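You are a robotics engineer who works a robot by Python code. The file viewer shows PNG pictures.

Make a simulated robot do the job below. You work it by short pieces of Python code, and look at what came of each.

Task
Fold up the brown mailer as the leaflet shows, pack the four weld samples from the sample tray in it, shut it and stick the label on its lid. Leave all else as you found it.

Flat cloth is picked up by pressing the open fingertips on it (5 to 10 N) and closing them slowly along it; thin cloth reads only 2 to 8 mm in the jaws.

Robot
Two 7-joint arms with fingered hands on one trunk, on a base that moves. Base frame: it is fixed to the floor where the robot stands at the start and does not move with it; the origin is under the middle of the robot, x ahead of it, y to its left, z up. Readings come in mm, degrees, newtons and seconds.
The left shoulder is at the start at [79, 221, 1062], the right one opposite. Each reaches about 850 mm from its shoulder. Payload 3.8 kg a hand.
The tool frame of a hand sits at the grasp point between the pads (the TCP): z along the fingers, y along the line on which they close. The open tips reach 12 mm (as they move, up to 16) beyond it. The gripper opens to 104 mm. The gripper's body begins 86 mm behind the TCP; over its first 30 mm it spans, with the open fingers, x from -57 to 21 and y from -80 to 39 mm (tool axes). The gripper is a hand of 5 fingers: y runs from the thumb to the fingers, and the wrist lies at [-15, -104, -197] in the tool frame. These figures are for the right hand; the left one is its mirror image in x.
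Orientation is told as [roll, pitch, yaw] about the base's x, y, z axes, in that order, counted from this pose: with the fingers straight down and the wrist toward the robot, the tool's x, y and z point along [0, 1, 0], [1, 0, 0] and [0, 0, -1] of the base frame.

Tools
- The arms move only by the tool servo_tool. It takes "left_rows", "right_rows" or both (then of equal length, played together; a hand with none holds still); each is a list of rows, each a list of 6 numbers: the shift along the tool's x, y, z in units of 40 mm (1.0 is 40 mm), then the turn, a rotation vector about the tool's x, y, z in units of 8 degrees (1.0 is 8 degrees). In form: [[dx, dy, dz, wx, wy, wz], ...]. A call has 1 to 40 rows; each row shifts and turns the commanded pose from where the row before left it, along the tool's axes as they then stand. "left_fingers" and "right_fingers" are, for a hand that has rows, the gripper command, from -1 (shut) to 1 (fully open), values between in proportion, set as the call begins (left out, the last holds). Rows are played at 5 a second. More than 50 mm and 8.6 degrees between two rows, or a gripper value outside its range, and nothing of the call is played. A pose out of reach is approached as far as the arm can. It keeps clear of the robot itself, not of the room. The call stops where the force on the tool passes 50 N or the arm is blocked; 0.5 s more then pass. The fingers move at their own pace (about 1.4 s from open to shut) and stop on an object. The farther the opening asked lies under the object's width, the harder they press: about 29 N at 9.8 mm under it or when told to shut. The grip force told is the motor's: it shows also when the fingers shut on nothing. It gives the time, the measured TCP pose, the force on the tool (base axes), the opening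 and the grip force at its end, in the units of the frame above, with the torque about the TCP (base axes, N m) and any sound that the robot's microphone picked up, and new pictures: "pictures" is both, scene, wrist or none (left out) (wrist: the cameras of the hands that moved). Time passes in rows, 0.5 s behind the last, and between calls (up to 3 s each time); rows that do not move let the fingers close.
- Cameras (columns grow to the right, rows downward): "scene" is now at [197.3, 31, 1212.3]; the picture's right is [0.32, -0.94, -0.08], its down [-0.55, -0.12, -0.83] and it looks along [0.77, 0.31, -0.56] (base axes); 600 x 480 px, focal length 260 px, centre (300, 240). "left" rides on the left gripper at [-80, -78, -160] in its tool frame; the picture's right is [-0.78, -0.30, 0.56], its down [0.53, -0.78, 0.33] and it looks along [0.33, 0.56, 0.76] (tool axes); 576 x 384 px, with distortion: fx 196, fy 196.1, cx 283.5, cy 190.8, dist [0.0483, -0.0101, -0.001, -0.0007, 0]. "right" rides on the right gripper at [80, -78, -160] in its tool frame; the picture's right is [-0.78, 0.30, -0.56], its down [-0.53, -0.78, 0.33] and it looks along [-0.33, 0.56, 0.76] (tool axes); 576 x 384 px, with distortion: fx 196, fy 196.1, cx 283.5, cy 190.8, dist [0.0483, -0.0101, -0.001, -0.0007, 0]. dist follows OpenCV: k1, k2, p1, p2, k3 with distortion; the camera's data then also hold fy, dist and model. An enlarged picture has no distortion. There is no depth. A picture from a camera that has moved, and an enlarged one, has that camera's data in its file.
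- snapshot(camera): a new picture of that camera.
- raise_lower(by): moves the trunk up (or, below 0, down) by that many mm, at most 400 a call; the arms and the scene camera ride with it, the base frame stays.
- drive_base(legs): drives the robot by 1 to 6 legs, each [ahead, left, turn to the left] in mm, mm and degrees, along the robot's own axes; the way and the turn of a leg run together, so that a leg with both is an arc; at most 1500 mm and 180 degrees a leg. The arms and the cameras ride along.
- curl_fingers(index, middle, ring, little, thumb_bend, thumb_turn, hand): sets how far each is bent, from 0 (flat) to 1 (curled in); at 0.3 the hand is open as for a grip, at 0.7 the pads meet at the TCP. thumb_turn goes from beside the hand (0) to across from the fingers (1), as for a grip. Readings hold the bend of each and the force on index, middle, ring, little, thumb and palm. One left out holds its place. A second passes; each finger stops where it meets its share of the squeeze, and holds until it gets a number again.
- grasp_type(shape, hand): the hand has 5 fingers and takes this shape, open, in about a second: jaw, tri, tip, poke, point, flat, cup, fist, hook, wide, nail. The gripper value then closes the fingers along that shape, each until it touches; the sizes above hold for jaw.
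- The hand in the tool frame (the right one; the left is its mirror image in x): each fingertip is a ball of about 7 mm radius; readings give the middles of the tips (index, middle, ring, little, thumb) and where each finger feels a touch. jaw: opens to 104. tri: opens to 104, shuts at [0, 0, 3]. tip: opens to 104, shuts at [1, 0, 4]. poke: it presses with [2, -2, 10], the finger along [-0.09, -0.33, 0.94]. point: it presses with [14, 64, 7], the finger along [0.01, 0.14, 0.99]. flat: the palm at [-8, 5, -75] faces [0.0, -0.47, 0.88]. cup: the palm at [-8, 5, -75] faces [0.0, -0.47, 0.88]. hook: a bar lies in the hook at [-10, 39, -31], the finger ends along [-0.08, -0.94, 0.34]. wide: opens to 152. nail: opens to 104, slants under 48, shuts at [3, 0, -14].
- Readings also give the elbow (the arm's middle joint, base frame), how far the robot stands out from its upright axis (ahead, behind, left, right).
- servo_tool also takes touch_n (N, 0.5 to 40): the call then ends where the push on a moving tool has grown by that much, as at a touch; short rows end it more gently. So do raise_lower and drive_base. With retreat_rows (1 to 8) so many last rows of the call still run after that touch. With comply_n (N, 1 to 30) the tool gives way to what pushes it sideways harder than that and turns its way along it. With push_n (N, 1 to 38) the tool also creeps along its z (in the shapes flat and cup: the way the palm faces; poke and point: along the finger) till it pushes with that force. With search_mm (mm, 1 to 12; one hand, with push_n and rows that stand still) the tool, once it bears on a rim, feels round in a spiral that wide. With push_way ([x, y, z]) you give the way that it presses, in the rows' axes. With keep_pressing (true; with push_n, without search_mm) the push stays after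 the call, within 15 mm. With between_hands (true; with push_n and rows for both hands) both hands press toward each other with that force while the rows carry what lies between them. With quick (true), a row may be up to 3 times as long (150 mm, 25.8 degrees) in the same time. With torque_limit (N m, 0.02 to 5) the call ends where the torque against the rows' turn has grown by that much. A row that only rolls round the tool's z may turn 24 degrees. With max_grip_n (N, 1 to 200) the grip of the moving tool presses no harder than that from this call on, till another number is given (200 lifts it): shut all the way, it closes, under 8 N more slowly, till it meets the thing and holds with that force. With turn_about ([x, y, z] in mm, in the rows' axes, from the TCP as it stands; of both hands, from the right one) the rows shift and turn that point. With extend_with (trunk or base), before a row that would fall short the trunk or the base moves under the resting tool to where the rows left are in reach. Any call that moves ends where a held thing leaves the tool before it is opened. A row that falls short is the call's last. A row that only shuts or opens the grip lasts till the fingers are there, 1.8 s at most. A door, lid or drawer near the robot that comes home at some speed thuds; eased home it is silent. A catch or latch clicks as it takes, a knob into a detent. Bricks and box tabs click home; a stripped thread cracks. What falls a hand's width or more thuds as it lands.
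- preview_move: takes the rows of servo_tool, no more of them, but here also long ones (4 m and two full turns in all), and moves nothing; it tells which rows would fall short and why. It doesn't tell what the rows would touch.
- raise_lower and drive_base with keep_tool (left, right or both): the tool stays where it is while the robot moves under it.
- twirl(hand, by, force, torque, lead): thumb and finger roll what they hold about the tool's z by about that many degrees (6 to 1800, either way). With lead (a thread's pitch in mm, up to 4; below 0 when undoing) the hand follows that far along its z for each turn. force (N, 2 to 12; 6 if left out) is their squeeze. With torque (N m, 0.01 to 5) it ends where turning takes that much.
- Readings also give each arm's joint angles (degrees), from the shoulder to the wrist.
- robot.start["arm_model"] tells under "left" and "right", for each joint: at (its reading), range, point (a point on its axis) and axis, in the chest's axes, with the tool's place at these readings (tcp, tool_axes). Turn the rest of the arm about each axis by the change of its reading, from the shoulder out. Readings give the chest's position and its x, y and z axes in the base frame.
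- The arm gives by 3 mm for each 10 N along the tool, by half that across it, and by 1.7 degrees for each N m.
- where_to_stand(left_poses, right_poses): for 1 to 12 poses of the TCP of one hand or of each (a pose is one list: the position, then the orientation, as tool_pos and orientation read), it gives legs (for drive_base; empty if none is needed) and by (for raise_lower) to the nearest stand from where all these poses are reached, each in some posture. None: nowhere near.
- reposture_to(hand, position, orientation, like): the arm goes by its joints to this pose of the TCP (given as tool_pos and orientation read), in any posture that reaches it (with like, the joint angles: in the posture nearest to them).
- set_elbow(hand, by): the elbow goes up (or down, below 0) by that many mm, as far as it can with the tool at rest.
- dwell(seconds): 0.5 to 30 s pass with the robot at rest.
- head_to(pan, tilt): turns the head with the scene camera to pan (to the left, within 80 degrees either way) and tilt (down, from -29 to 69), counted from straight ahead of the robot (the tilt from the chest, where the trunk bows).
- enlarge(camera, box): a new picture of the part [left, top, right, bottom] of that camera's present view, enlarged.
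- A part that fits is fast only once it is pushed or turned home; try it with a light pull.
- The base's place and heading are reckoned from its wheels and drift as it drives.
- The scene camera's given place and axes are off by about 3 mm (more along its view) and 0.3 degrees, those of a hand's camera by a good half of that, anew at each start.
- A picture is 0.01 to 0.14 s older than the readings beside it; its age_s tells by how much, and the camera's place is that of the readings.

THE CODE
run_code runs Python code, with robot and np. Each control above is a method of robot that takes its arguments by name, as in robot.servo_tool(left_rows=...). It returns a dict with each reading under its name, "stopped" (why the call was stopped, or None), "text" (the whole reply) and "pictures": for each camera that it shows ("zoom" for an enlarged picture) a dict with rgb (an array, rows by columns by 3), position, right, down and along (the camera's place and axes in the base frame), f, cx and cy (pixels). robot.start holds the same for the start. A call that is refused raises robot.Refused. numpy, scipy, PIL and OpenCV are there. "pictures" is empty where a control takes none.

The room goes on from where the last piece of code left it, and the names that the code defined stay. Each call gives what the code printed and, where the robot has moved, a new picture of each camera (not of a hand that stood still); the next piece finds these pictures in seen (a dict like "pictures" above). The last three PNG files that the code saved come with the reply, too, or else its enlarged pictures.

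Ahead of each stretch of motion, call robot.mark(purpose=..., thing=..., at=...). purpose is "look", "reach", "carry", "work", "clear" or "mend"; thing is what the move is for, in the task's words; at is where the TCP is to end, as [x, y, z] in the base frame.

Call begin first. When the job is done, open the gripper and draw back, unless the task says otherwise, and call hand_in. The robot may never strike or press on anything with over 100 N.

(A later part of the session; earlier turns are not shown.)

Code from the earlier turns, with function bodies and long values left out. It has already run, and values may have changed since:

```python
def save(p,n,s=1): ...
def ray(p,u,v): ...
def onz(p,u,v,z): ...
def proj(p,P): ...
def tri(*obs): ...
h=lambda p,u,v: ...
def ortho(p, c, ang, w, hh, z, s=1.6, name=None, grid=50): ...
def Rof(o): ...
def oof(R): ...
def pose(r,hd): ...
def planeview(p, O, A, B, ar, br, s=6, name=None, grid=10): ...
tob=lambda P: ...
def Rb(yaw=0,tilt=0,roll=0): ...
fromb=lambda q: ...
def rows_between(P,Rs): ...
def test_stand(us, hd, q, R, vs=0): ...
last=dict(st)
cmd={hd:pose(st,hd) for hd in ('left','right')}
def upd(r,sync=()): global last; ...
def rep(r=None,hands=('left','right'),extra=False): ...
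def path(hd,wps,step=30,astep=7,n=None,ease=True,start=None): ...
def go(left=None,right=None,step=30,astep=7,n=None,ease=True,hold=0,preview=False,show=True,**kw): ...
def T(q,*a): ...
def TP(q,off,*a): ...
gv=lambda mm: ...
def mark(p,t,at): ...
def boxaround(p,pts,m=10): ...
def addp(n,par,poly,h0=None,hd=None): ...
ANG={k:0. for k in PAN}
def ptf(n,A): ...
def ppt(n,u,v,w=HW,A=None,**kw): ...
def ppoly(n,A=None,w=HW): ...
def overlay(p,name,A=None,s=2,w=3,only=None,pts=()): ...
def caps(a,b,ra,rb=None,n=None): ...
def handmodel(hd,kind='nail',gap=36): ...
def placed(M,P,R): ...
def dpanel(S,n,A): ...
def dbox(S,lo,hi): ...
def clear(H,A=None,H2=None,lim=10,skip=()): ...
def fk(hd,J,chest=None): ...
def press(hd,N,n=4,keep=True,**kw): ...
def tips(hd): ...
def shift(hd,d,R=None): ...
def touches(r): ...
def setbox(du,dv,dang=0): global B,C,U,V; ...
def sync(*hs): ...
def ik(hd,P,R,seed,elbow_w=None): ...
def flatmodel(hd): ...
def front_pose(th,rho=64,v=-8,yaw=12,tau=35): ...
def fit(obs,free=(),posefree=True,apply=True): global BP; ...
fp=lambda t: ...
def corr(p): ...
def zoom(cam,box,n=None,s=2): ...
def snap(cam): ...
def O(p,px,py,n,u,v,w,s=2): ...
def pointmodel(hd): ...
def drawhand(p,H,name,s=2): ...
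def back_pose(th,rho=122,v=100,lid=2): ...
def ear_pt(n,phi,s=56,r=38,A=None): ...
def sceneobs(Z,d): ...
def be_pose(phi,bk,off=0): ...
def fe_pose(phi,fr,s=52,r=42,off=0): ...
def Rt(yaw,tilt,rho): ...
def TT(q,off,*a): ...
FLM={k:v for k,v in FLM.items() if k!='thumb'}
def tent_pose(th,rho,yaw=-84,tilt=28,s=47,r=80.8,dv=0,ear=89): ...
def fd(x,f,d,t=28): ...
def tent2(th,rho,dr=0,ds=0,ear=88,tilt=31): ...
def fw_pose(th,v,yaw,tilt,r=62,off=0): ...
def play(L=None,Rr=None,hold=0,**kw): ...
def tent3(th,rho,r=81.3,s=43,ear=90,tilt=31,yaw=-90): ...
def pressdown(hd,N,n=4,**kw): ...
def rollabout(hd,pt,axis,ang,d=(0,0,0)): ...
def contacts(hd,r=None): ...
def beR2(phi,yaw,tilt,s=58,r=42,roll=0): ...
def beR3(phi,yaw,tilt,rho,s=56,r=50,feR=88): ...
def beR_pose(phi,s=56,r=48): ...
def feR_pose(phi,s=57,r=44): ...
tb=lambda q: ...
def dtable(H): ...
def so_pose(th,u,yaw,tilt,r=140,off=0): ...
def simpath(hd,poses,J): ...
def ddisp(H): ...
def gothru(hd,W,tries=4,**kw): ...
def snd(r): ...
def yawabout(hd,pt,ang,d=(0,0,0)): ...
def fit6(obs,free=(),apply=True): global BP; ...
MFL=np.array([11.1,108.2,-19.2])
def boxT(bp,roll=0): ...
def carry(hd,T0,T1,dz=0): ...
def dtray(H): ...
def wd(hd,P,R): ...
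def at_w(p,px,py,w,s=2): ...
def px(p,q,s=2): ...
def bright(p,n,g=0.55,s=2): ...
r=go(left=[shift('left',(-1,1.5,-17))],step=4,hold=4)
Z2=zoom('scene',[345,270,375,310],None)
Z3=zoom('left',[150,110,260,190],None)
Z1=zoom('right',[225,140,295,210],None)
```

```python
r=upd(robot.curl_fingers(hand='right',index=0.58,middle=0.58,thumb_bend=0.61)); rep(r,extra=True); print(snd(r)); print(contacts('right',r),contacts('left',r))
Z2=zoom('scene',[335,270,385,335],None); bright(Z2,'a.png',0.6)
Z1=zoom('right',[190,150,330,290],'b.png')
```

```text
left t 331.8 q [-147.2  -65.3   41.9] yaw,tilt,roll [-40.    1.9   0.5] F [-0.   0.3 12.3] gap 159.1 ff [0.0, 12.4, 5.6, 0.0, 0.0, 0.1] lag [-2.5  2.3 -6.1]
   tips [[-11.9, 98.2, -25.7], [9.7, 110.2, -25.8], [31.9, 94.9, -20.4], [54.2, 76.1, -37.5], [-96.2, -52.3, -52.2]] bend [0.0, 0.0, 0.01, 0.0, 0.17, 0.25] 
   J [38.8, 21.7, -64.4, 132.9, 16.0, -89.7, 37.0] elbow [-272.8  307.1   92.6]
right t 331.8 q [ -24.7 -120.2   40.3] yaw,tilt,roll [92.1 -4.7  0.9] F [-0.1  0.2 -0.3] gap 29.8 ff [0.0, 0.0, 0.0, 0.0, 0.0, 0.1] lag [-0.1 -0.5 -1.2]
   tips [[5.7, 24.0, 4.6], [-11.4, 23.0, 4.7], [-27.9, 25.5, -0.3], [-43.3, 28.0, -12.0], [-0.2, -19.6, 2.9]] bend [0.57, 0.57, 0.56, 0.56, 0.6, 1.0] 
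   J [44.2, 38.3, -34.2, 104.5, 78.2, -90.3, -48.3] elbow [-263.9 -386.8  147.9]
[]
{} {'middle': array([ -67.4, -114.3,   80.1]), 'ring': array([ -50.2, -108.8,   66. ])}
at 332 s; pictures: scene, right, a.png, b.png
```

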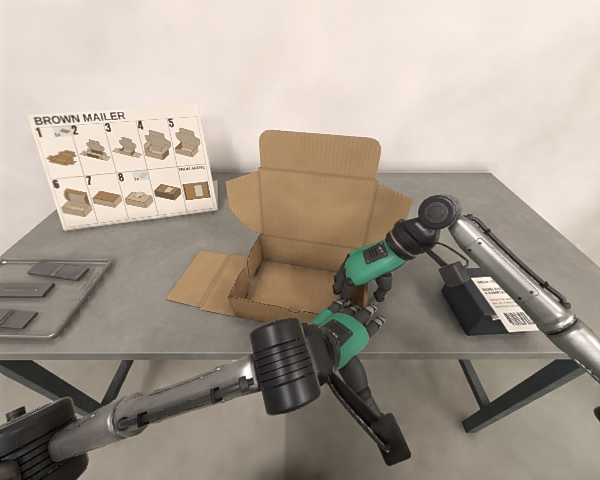

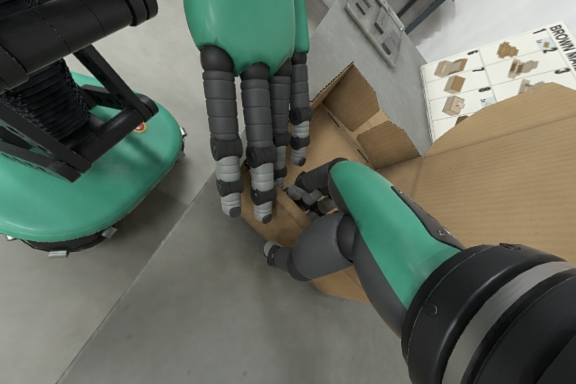

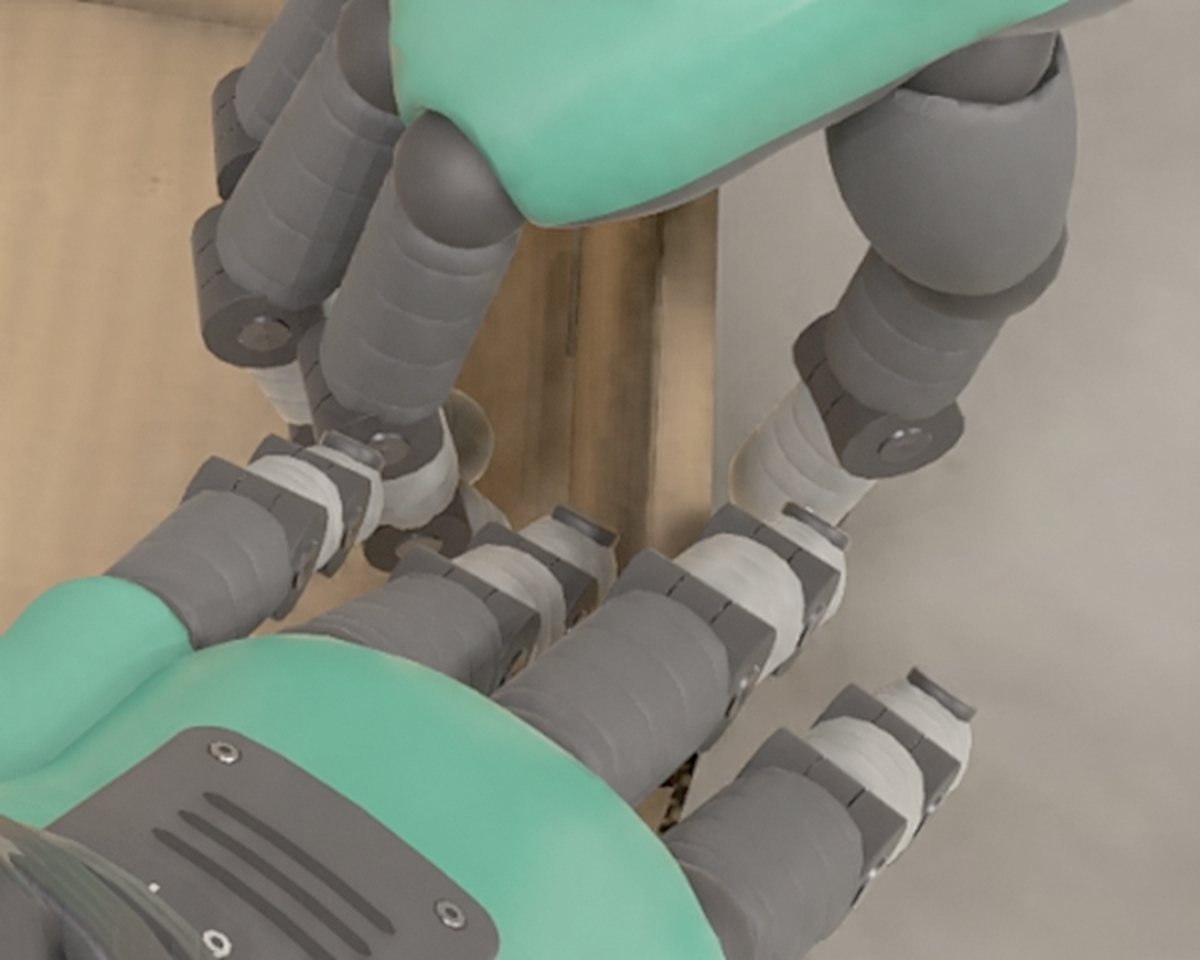

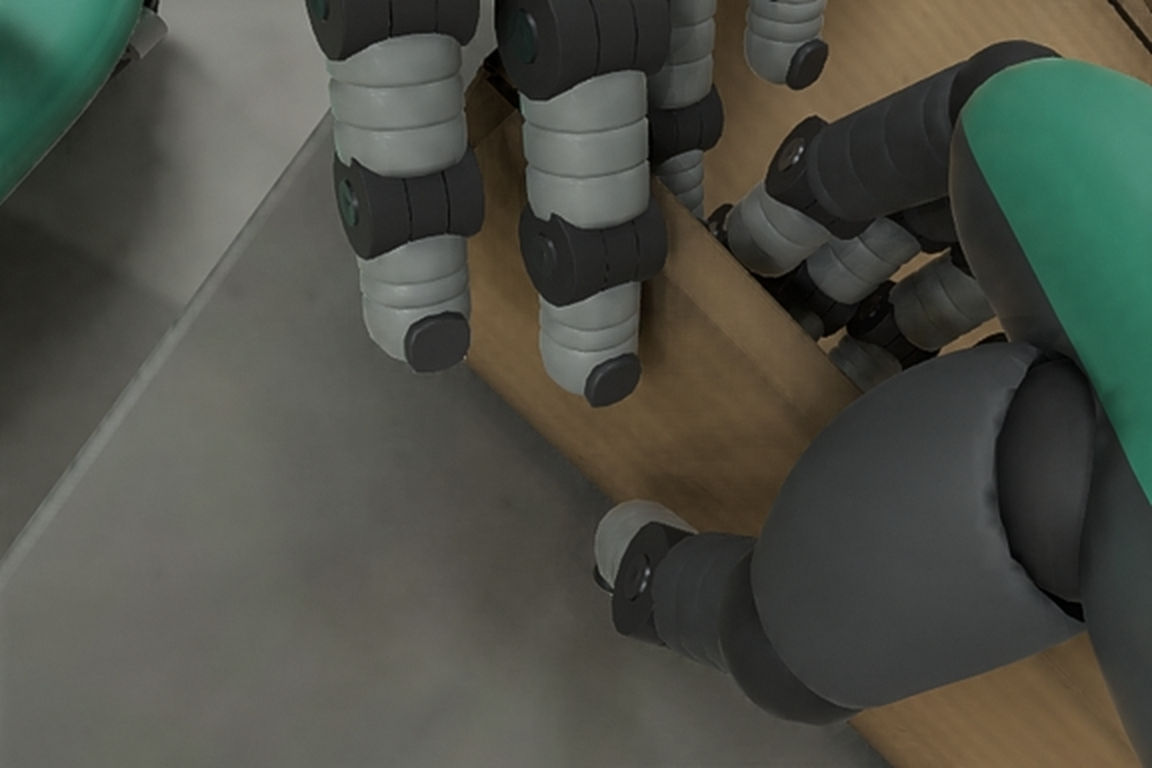

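```python
sync('left')
W=[shift('left',(0,2,8)),shift('left',(-3,6,22)),shift('left',(-10,14,45))]
mark('clear','right side wall of the mailer',W[-1][0])
r=go(left=W,step=5,hold=2); print(snd(r)); rep(r,extra=True); print(contacts('right',r),contacts('left',r))
Z2=zoom('scene',[320,255,400,345],None); bright(Z2,'a.png',0.6)
Z1=zoom('right',[190,130,330,270],'b.png')
```

```text
> left joints allow a turn about the tool's z of: [230.0, -30.0]
left t 334.9 q [-156.6  -49.3   81.6] yaw,tilt,roll [-39.9  -0.6   0. ] F [-0.2  1.2 -0.1] gap 159.1 ff [0.0, 0.1, 0.0, 0.0, 0.0, 0.0] lag [-0.6 -1.9  5.3]
[]
  > left joints allow a turn about the tool's z of: [230.0, -30.0]
left t 334.9 q [-156.6  -49.3   81.6] yaw,tilt,roll [-39.9  -0.6   0. ] F [-0.2  1.2 -0.1] gap 159.1 ff [0.0, 0.1, 0.0, 0.0, 0.0, 0.0] lag [-0.6 -1.9  5.3]
   tips [[-11.9, 98.2, -25.7], [11.3, 107.9, -22.2], [33.2, 97.9, -23.9], [54.2, 76.1, -37.5], [-96.2, -52.3, -52.2]] bend [0.0, 0.0, 0.0, 0.0, 0.17, 0.25] 
   J [41.4, 20.0, -59.8, 137.2, 22.6, -99.2, 37.0] elbow [-257.8  300.9  100.1]
right t 334.9 q [ -22.9 -119.8   40.3] yaw,tilt,roll [92.  -4.8  1. ] F [-0.  -0.1 -0.3] gap 27.6 ff [1.0, 0.1, 0.0, 0.1, 1.1, 0.0] lag [-1.9 -0.8 -1.2]
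   tips [[6.1, 22.8, 4.0], [-11.4, 23.0, 4.7], [-27.9, 25.5, -0.3], [-43.3, 28.0, -12.0], [-1.1, -19.3, 2.2]] bend [0.58, 0.57, 0.56, 0.56, 0.59, 1.0] 
   J [44.3, 38.2, -34.2, 104.4, 78.1, -90.2, -48.4] elbow [-261.9 -383.3  150.6]
{'index': array([ -32.3, -102.7,   33.9]), 'thumb': array([ -18.8, -133.1,   39.9])} {}
at 335 s; pictures: scene, left, a.png, b.png
```

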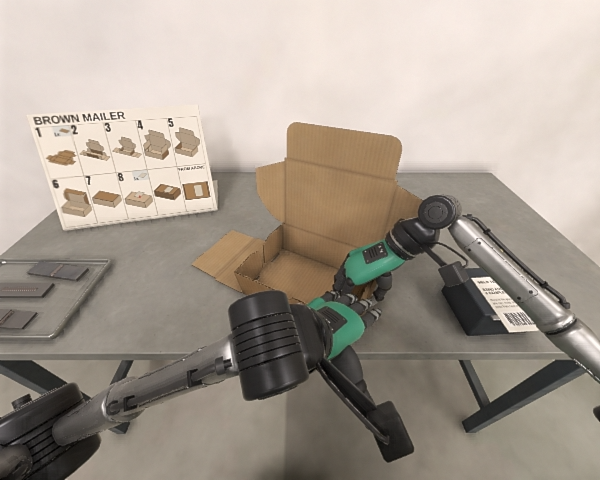

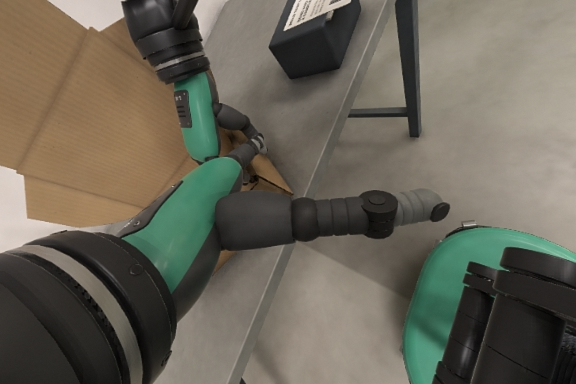

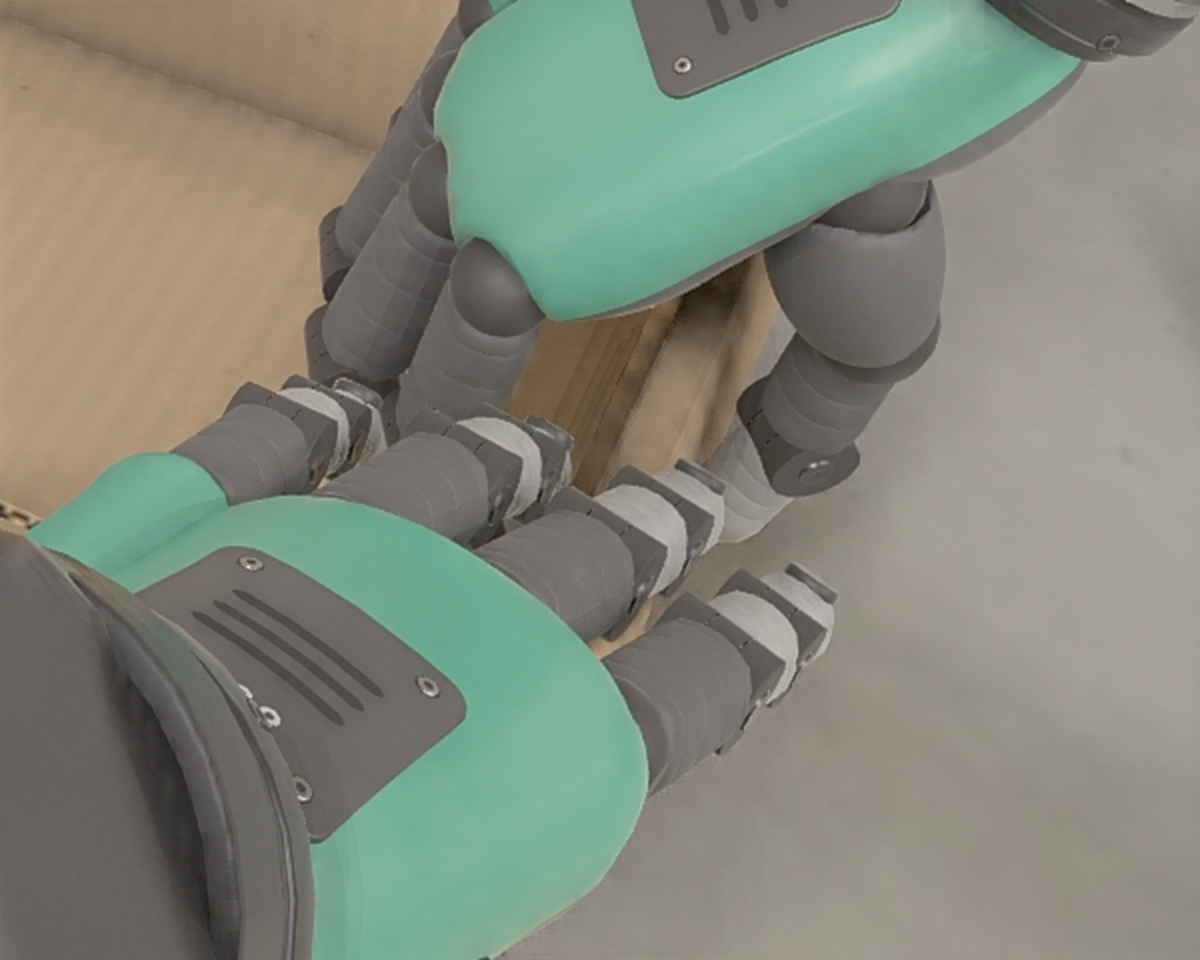

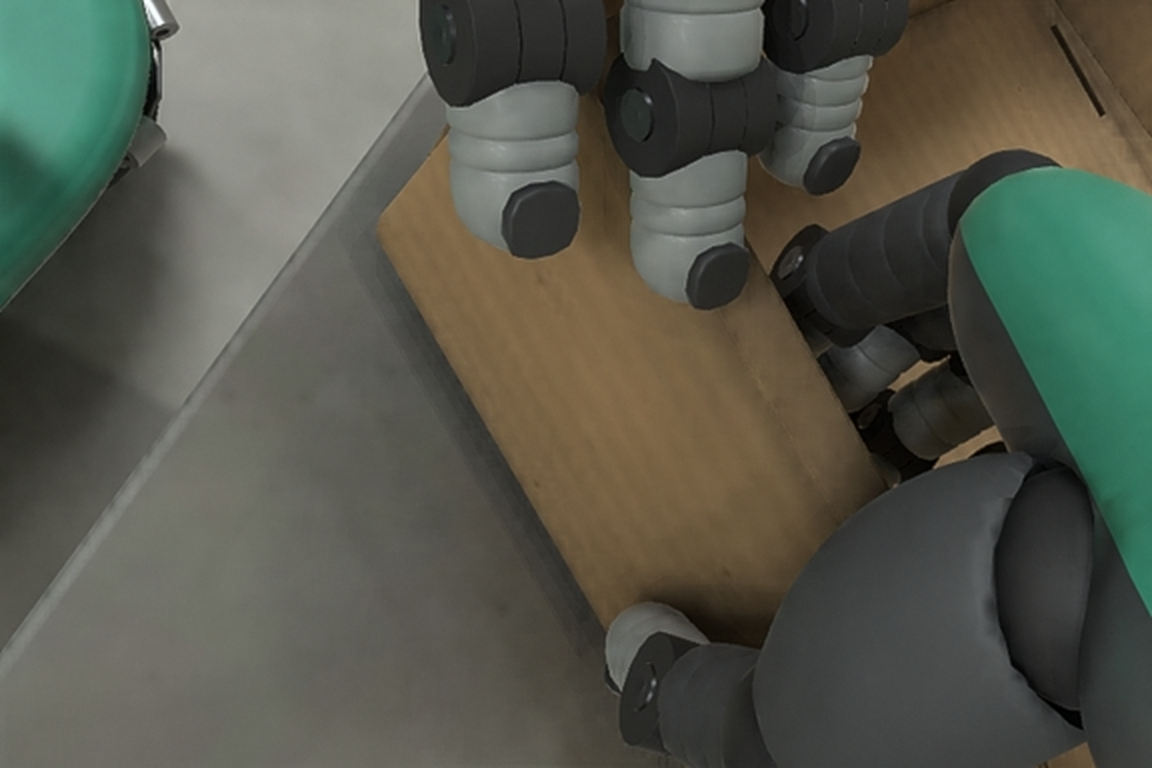

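```python
Z2=zoom('scene',[180,110,430,330],'a.png')
Z1=zoom('right',[200,20,520,330],'b.png')
Z3=zoom('left',[215,120,315,220],'c.png')
```

```text
at 335 s; pictures: a.png, b.png, c.png
```

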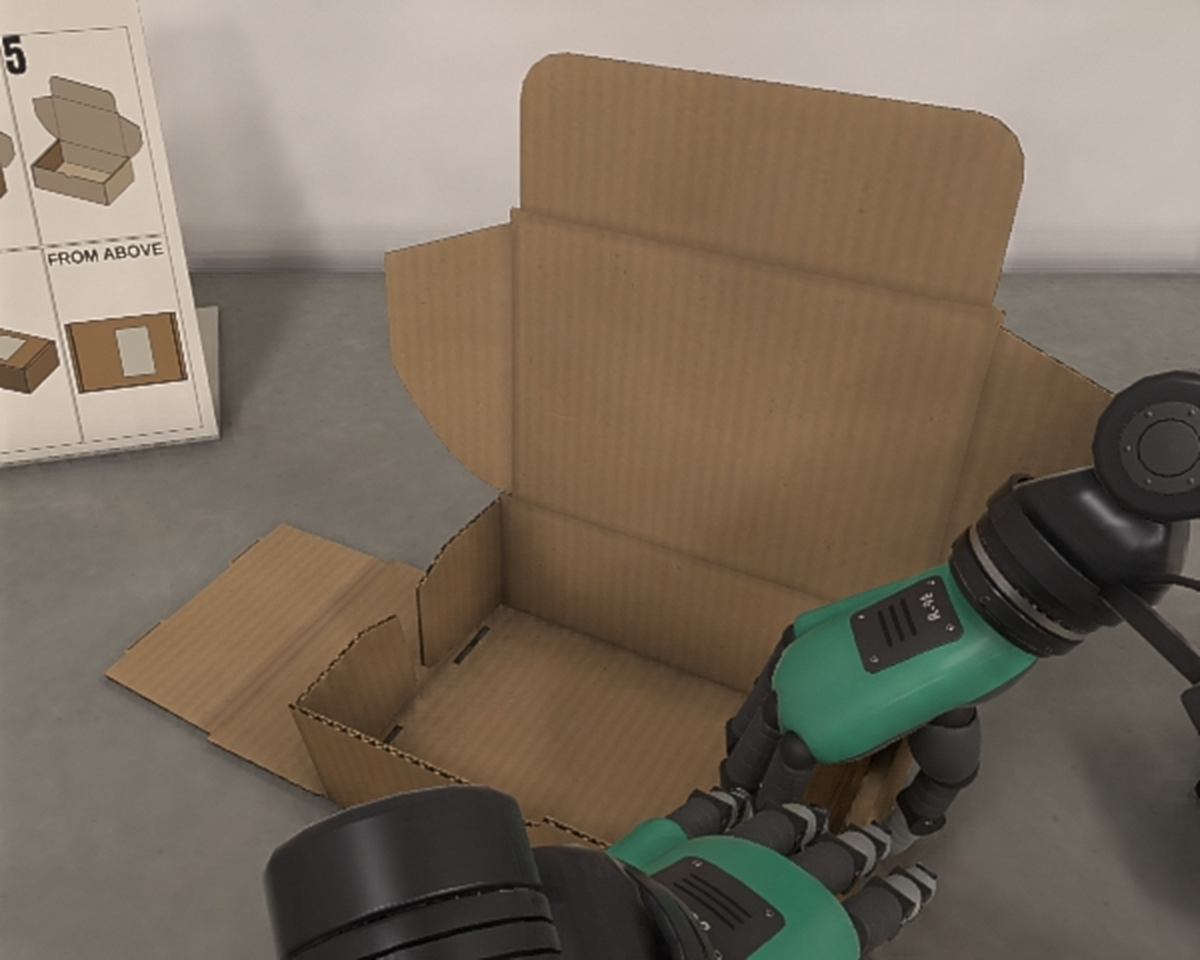

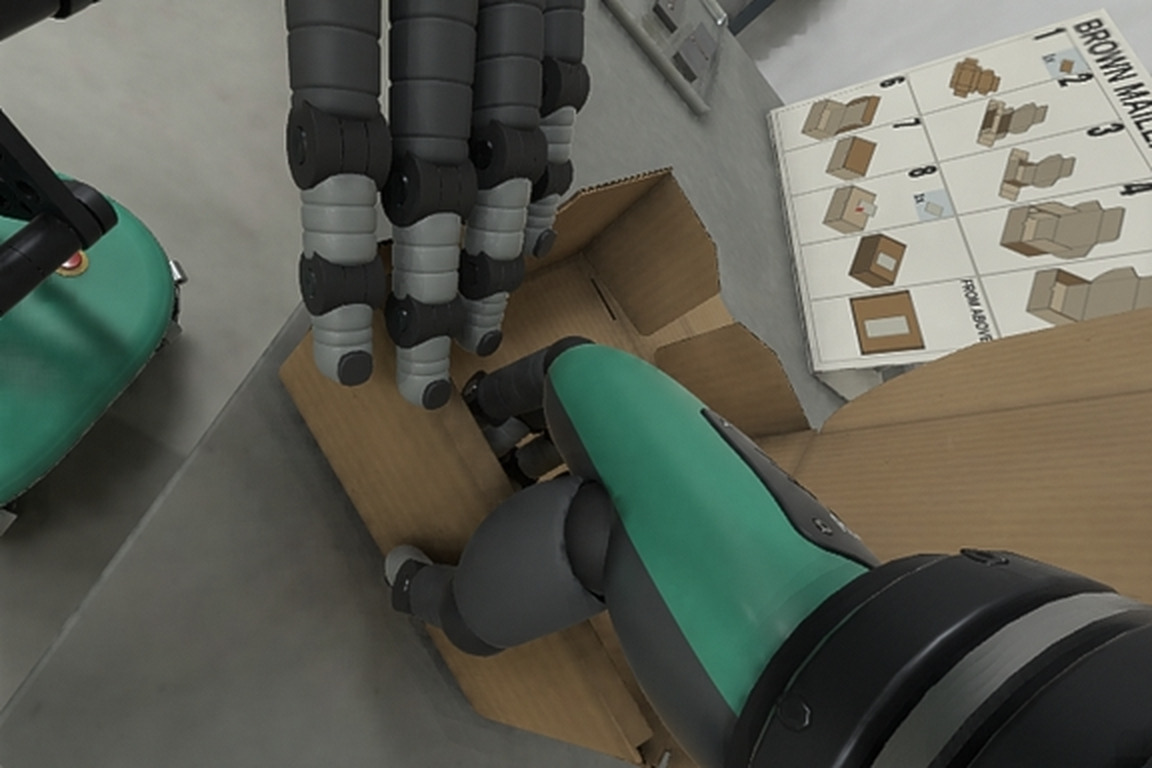

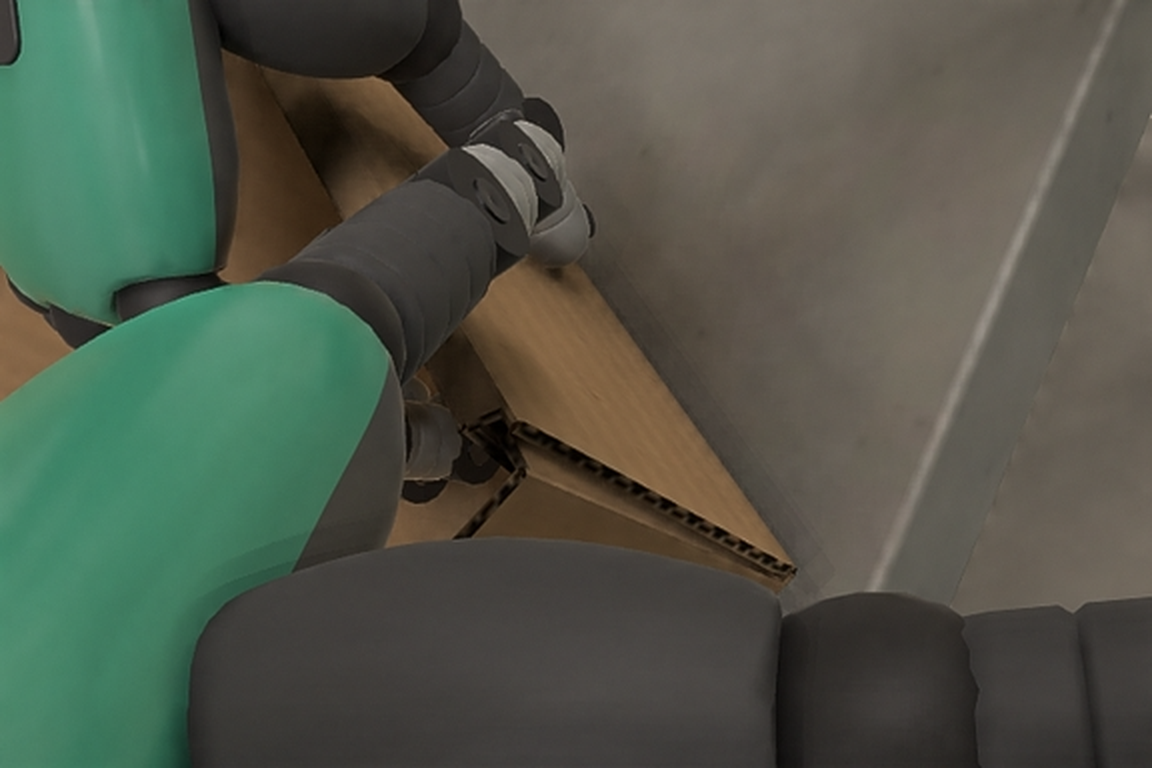

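```python
obs=[(Z2,106,676,2,'siL',-76.5,286,1.5),(Z2,284,523,2,'siL',76.5,286,3),(Z2,208,742,2,'soL',-81.4,202.6,1.5),(Z2,291,705,2,'front',-158.4,122.1,1.5),(Z2,502,603,2,'base',79,120.5,3),
(Z2,512,208,2,'lid',316.3,113.2,3),(Z2,1004,312,2,'lid',316.3,-113.2,3),(Z2,512,493,2,'lid',158.4,113.2,3),
(Z1,280,372,2,'soR',-81.4,-124.6,0),(Z1,670,168,2,'front',-158.4,122.1,1.5),(Z1,480,715,2,'soR',81.4,-124.6,0),(Z1,638,748,2,'soR',81.4,-202.6,0),
(Z3,796,572,2,'soR',-81.4,-124.6,0),(Z3,518,422,2,'soR',-81.4,-202.6,0),(Z3,522,470,2,'front',-158.4,-122.1,1.5)]
BP=[-50,-20,-30]
fit6(obs,free=('front','back','soR','lid'),apply=False)
fit(obs,free=('front','back','soR','lid'))
sync('left','right'); rep(); print(tips('right'),tips('left'))
Z4=zoom('left',[258,165,283,190],None); bright(Z4,'a.png',0.5); overlay(Z2,'b.png',w=3)
```

```text
pose [-57.1 -29.6 -29.1] lift,rollU,pitchV [ 6.5 -1.7 -0.7] {'front': np.float64(84.5), 'back': np.float64(82.9), 'soR': np.float64(90.5), 'lid': np.float64(-0.3)} res [2.3 1.3 1.7 0.6 1.8 1.1 0.8 0.  4.  0.9 3.1 2.5 2.  2.3 1.9]
pose [-51.7 -28.2 -28.2] {'front': np.float64(83.2), 'back': np.float64(82.1), 'soR': np.float64(93.0), 'lid': np.float64(0.6)} res [3.6 6.  3.  1.5 3.4 4.  5.4 0.2 9.7 2.3 3.7 4.8 2.1 3.2 2.2]
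  > left joints allow a turn about the tool's z of: [230.0, -30.0]
left t 334.9 q [-162.4 -120.3   81.6] yaw,tilt,roll [-12.2  -0.6  -0. ] F [-0.7  0.9 -0.1] gap 159.1 ff [0.0, 0.1, 0.0, 0.0, 0.0, 0.0] lag [0. 0. 0.]
right t 334.9 q [ -11.3 -120.7   40.3] yaw,tilt,roll [119.7  -4.8   1. ] F [ 0.  -0.1 -0.3] gap 27.6 ff [1.0, 0.1, 0.0, 0.1, 1.1, 0.0] lag [0. 0. 0.]
[[ -27.7 -104.3   34.5]
 [ -12.6  -95.5   33.5]
 [   0.4  -84.8   38. ]
 [  12.3  -74.1   49.2]
 [  -0.7 -137.    39.7]] [[ -68.7 -152.8  106.3]
 [ -54.3 -132.2  102.7]
 [ -59.4 -108.7  104.5]
 [ -76.1  -83.6  118.3]
 [-233.3 -203.4  134.3]]
at 335 s; pictures: a.png, b.png
```

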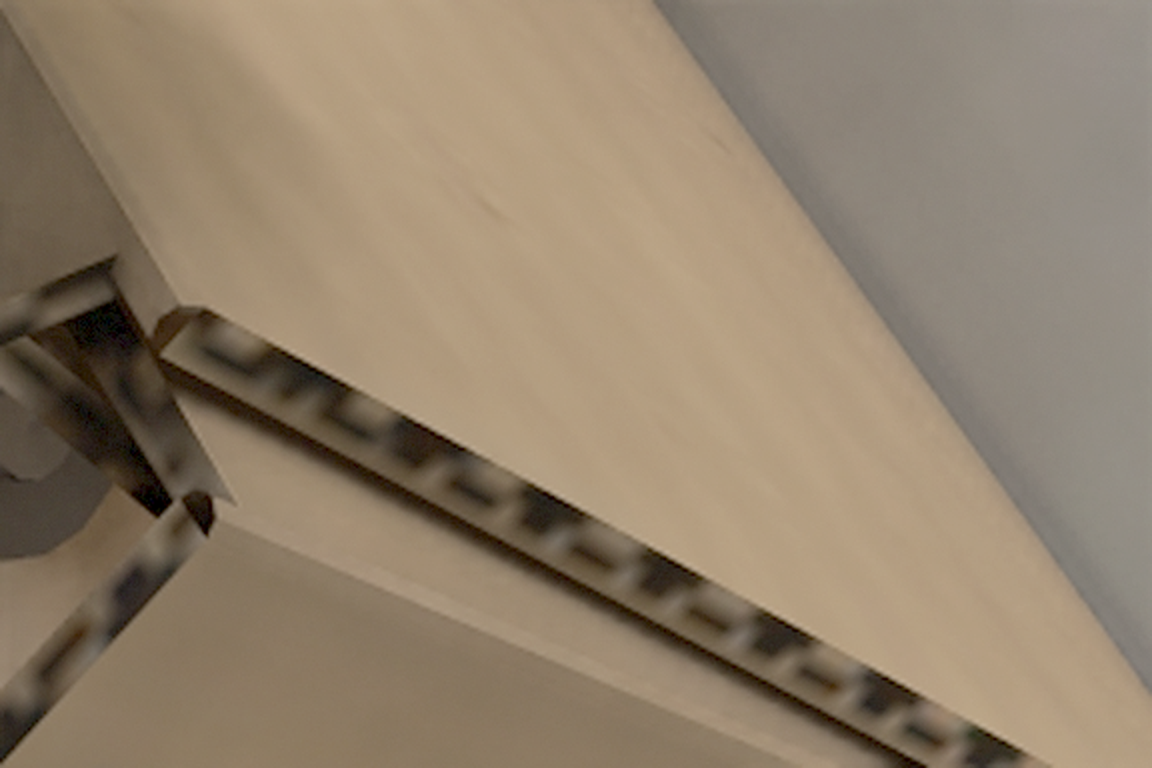

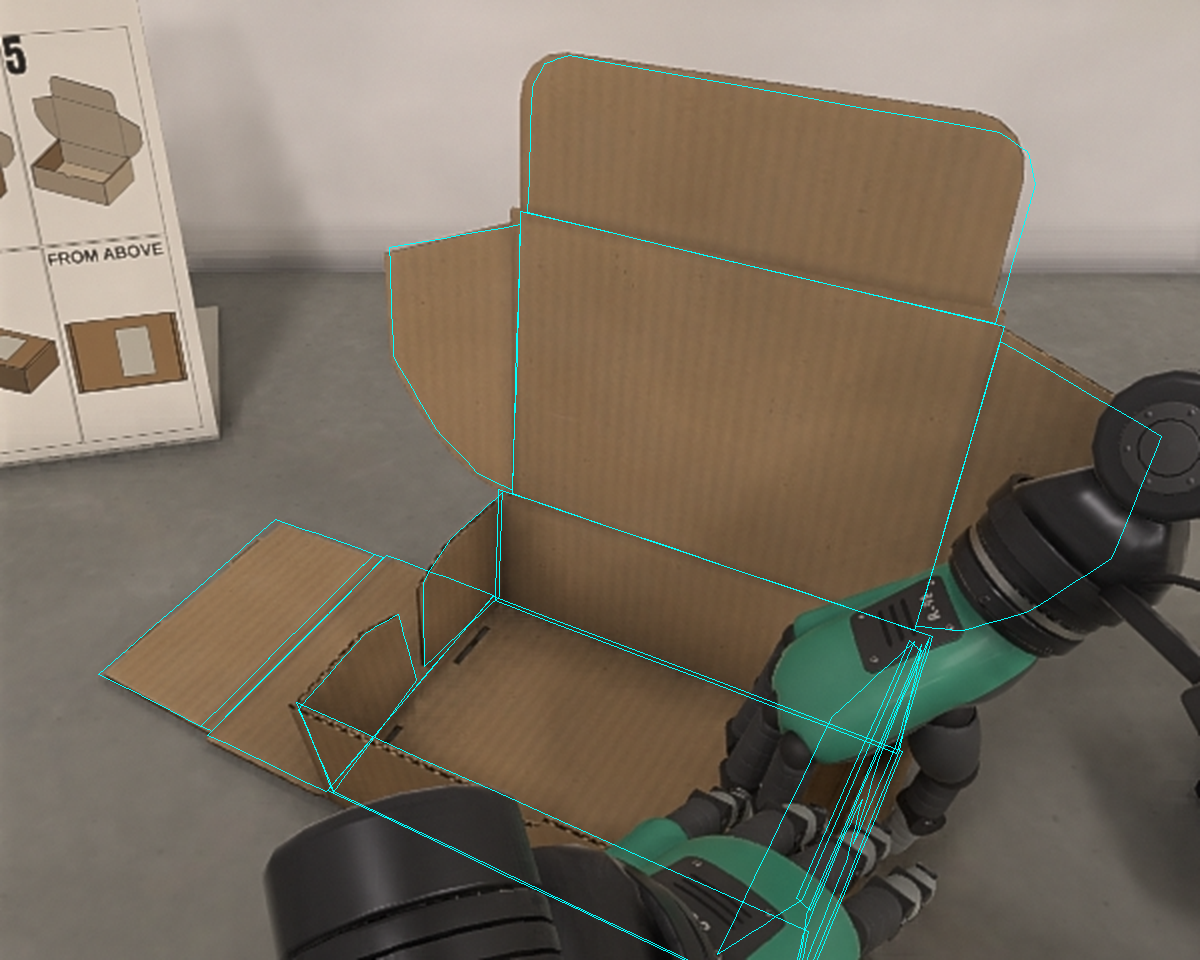

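```python
BP=[-55,-29,-29]; setbox(*BP); ANG.update(front=83.5,back=82.5,soR=91,srR=57,siR=113,lid=0)
sync('left','right'); rep(); print(tips('right'))
WLa=[TP((-85,-90,112),MFL,-22,0),TP((-115,-30,120),MFL,-36,2),TP((-135,15,122),MFL,-42,2)]
print([wd('left',*w) for w in WLa]); go(left=WLa,preview=True)
q0=tob(cmd['right'][0])
WR=[T((q0[0],q0[1],q0[2]-11),120,-4.5,1),T((-17,-119,31),105,-2,8),T((-24,-118,36),91,0,21)]
HL=placed(FLM,*WLa[-1])
for w in WR:
    H=placed(handmodel('right','jaw',28),*w); print(clear(H,H2=HL,lim=8))
go(right=WR,preview=True)
print(ik('right',*WR[-1],np.array(last['right_joint angles'])))
```

```text
> left joints allow a turn about the tool's z of: [230.0, -30.0]
left t 334.9 q [-158.1 -120.4   81.6] yaw,tilt,roll [-11.4  -0.6   0. ] F [-0.7  0.9 -0.1] gap 159.1 ff [0.0, 0.1, 0.0, 0.0, 0.0, 0.0] lag [0. 0. 0.]
right t 334.9 q [  -7.  -118.6   40.3] yaw,tilt,roll [120.5  -4.8   1. ] F [ 0.  -0.1 -0.3] gap 27.6 ff [1.0, 0.1, 0.0, 0.1, 1.1, 0.0] lag [0. 0. 0.]
[[ -23.7 -102.4   34.5]
 [  -8.7  -93.4   33.5]
 [   4.2  -82.5   38. ]
 [  15.9  -71.6   49.2]
 [   3.8 -134.8   39.7]]
[246, 260, 287]
9 rows: left hand would fall short: row 3, 4 (row 3: joint 4 at its end (1 is at the shoulder); short by 9.0 mm and 1.0 degrees; another posture of the arm reaches the last pose; with extend_with the robot looks for a place from which the rows are in reach)
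left fingertips at the last pose, as now bent (base frame): [[484.0, 363.0, 927.0], [509.0, 366.0, 923.0], [523.0, 385.0, 925.0], [531.0, 416.0, 937.0], [336.0, 451.0, 947.0]]
[(-2, 'index', 'siR'), (-1, 'thumb', 'soR'), (-1, 'thumb', 'srR'), (4, 'others', 'siR'), (4, 'thumb', 'beR'), (4, 'thumb', 'siR'), (7, 'thumb', 'feR')]
[(0, 'index', 'siR'), (2, 'thumb', 'soR'), (2, 'thumb', 'srR'), (3, 'others', 'siR'), (5, 'thumb', 'feR'), (7, 'thumb', 'siR')]
[(3, 'index', 'siR'), (3, 'others', 'siR'), (5, 'thumb', 'soR'), (6, 'palm', 'siR'), (6, 'palm', 'srR'), (6, 'thumb', 'feR'), (6, 'thumb', 'srR')]
7 rows: every row is in reach
right fingertips at the last pose, as now bent (base frame): [[573.0, 229.0, 834.0], [589.0, 226.0, 828.0], [606.0, 223.0, 826.0], [624.0, 219.0, 832.0], [568.0, 187.0, 834.0]]
(array([ 35.2,  39. , -26.4, 104.6,  81.6, -83.3, -20.2]), np.float64(0.00011091522237268306), array([-115. , -485.3,  130.8]))
at 335 s; pictures: scene
```

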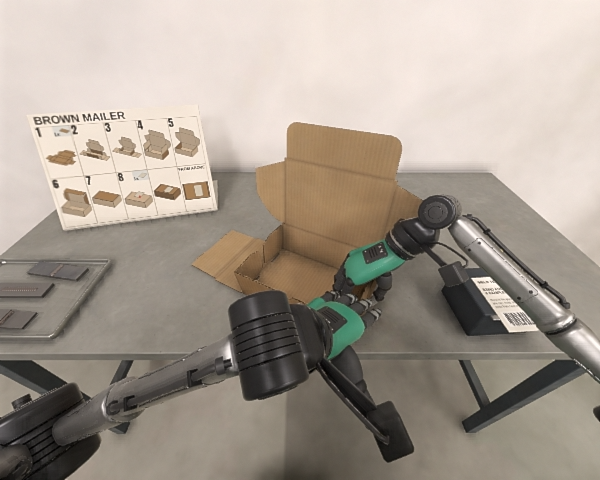

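```python
HR=placed(handmodel('right','jaw',28),*pose(last,'right'))
WLa=[TP((-75,-100,110),MFL,-23,0),TP((-100,-45,118),MFL,-38,2),TP((-130,25,122),MFL,-45,2)]
print([wd('left',*w) for w in WLa])
for P,R in zip(*path('left',WLa,30,7)): print(clear(placed(FLM,P,R),H2=HR,lim=6)[:3])
r=go(left=WLa,preview=True)
if 'every row' in r['text']:
    mark('clear','mailer',WLa[-1][0]); go(left=WLa)
    mark('mend','right side wall of the mailer',WR[-1][0])
    r=gothru('right',WR,step=8,astep=4); print(contacts('right',r)); print(tips('right'))
    Z2=zoom('scene',[180,110,430,330],'a.png')
    Z3=snap('left'); save(Z3,'b.png',2)
```

```text
[257, 275, 309]
[(12, 'others', 'other index'), (12, 'others', 'other palm')]
[(12, 'others', 'other index'), (13, 'others', 'other palm')]
[(20, 'others', 'other index')]
[]
[]
[]
[]
[]
[]
[]
9 rows: every row is in reach
left fingertips at the last pose, as now bent (base frame): [[492.0, 372.0, 927.0], [517.0, 374.0, 923.0], [532.0, 393.0, 925.0], [541.0, 423.0, 937.0], [348.0, 468.0, 947.0]]
  > left joints allow a turn about the tool's z of: [180.0, -30.0]
left t 337.2 q [-215.3   90.8   95.6] yaw,tilt,roll [-45.2   2.5   0. ] F [0.4 0.6 0.4] gap 159.1 ff [0.0, 0.1, 0.1, 0.0, 0.1, 0.1] lag [1.5 2.3 3.4]
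STOPPED stopped in row 7 (right hand): the held thing left the tool; the commanded pose is now the measured one
  > right joints allow a turn about the tool's z of: [110.0, -150.0]
  > stopped in row 7 (right hand): the held thing left the tool; the commanded pose is now the measured one
right t 338.9 q [ -13.1 -118.8   29.9] yaw,tilt,roll [110.5  -2.5   5.4] F [-0.3  0.  -0.2] gap 28.0 ff [1.3, 0.0, 0.0, 0.1, 1.4, 0.0] lag [0. 0. 0.]
STOPPED stopped in row 4 (right hand): the held thing left the tool; the commanded pose is now the measured one
  > right joints allow a turn about the tool's z of: [100.0, -150.0]
  > stopped in row 4 (right hand): the held thing left the tool; the commanded pose is now the measured one
right t 340.2 q [ -16.8 -120.1   31.3] yaw,tilt,roll [105.5  -1.6   7.7] F [-0.5 -1.   0. ] gap 30.1 ff [1.1, 0.0, 0.0, 0.1, 1.5, 0.1] lag [0. 0. 0.]
STOPPED stopped in row 7 (right hand): the held thing left the tool; the commanded pose is now the measured one
  > right joints allow a turn about the tool's z of: [200.0, -150.0]
  > stopped in row 7 (right hand): the held thing left the tool; the commanded pose is now the measured one
right t 343.0 q [ -23.9 -117.8   37.5] yaw,tilt,roll [91.  -0.2 20.7] F [ 0.3 -1.   0.1] gap 27.3 ff [1.0, 0.1, 0.1, 0.0, 1.6, 0.0] lag [0. 0. 0.]
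STOPPED stopped in row 1 (right hand): the held thing left the tool; the commanded pose is now the measured one
  > right joints allow a turn about the tool's z of: [210.0, -150.0]
  > stopped in row 1 (right hand): the held thing left the tool; the commanded pose is now the measured one
right t 344.2 q [ -24.3 -117.3   35.8] yaw,tilt,roll [91.   0.1 21. ] F [1.  0.9 0.1] gap 27.1 ff [0.8, 0.2, 0.1, 0.0, 0.1, 0.1] lag [0. 0. 0.]
{'index': array([ -31.1, -101.4,   32.4])}
[[ -31.2  -95.6   35.1]
 [ -15.9  -92.5   27.8]
 [   1.4  -91.3   26.1]
 [  19.9  -88.5   31.5]
 [ -23.5 -137.6   32.6]]
at 344 s; pictures: scene, right, left, a.png, b.png
```

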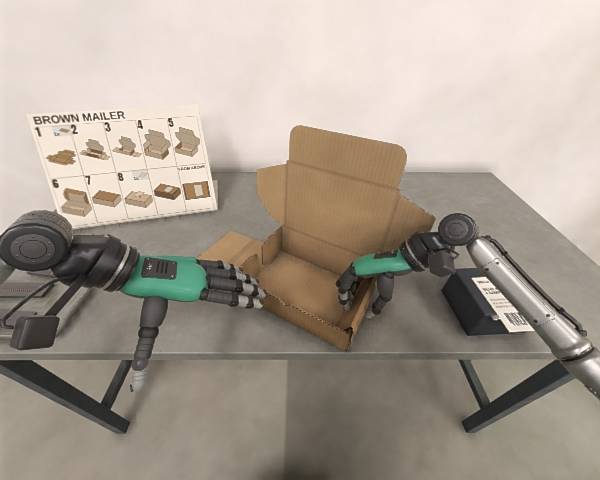

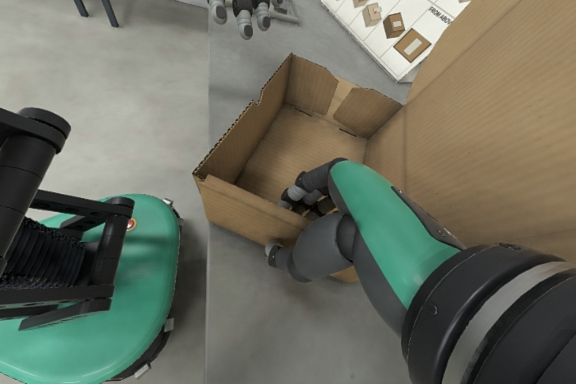

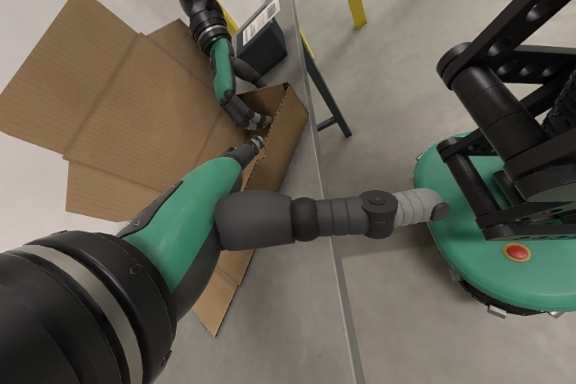

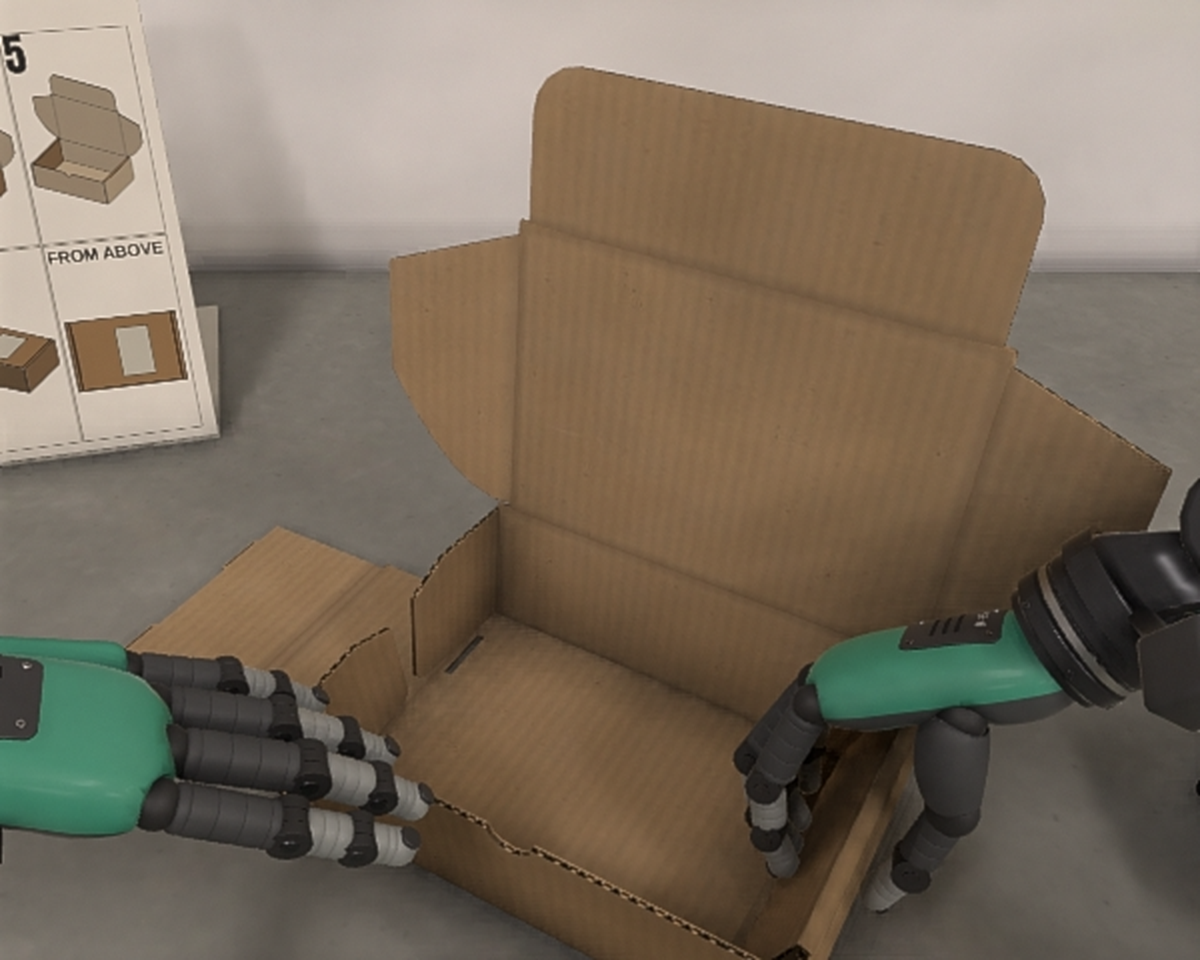

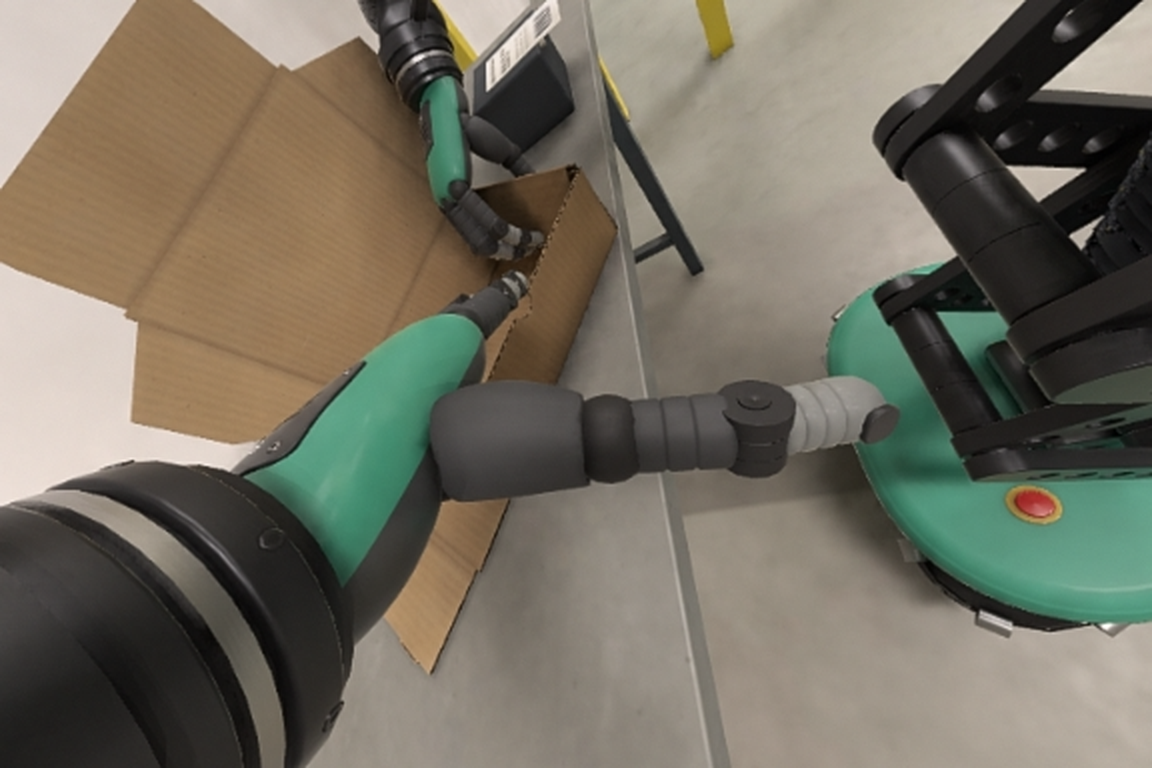

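```python
Z1=zoom('right',[180,40,420,300],'a.png')
Z3=zoom('left',[225,70,325,150],'b.png')
Z4=zoom('scene',[310,250,400,360],'c.png')
```

```text
at 344 s; pictures: a.png, b.png, c.png
```

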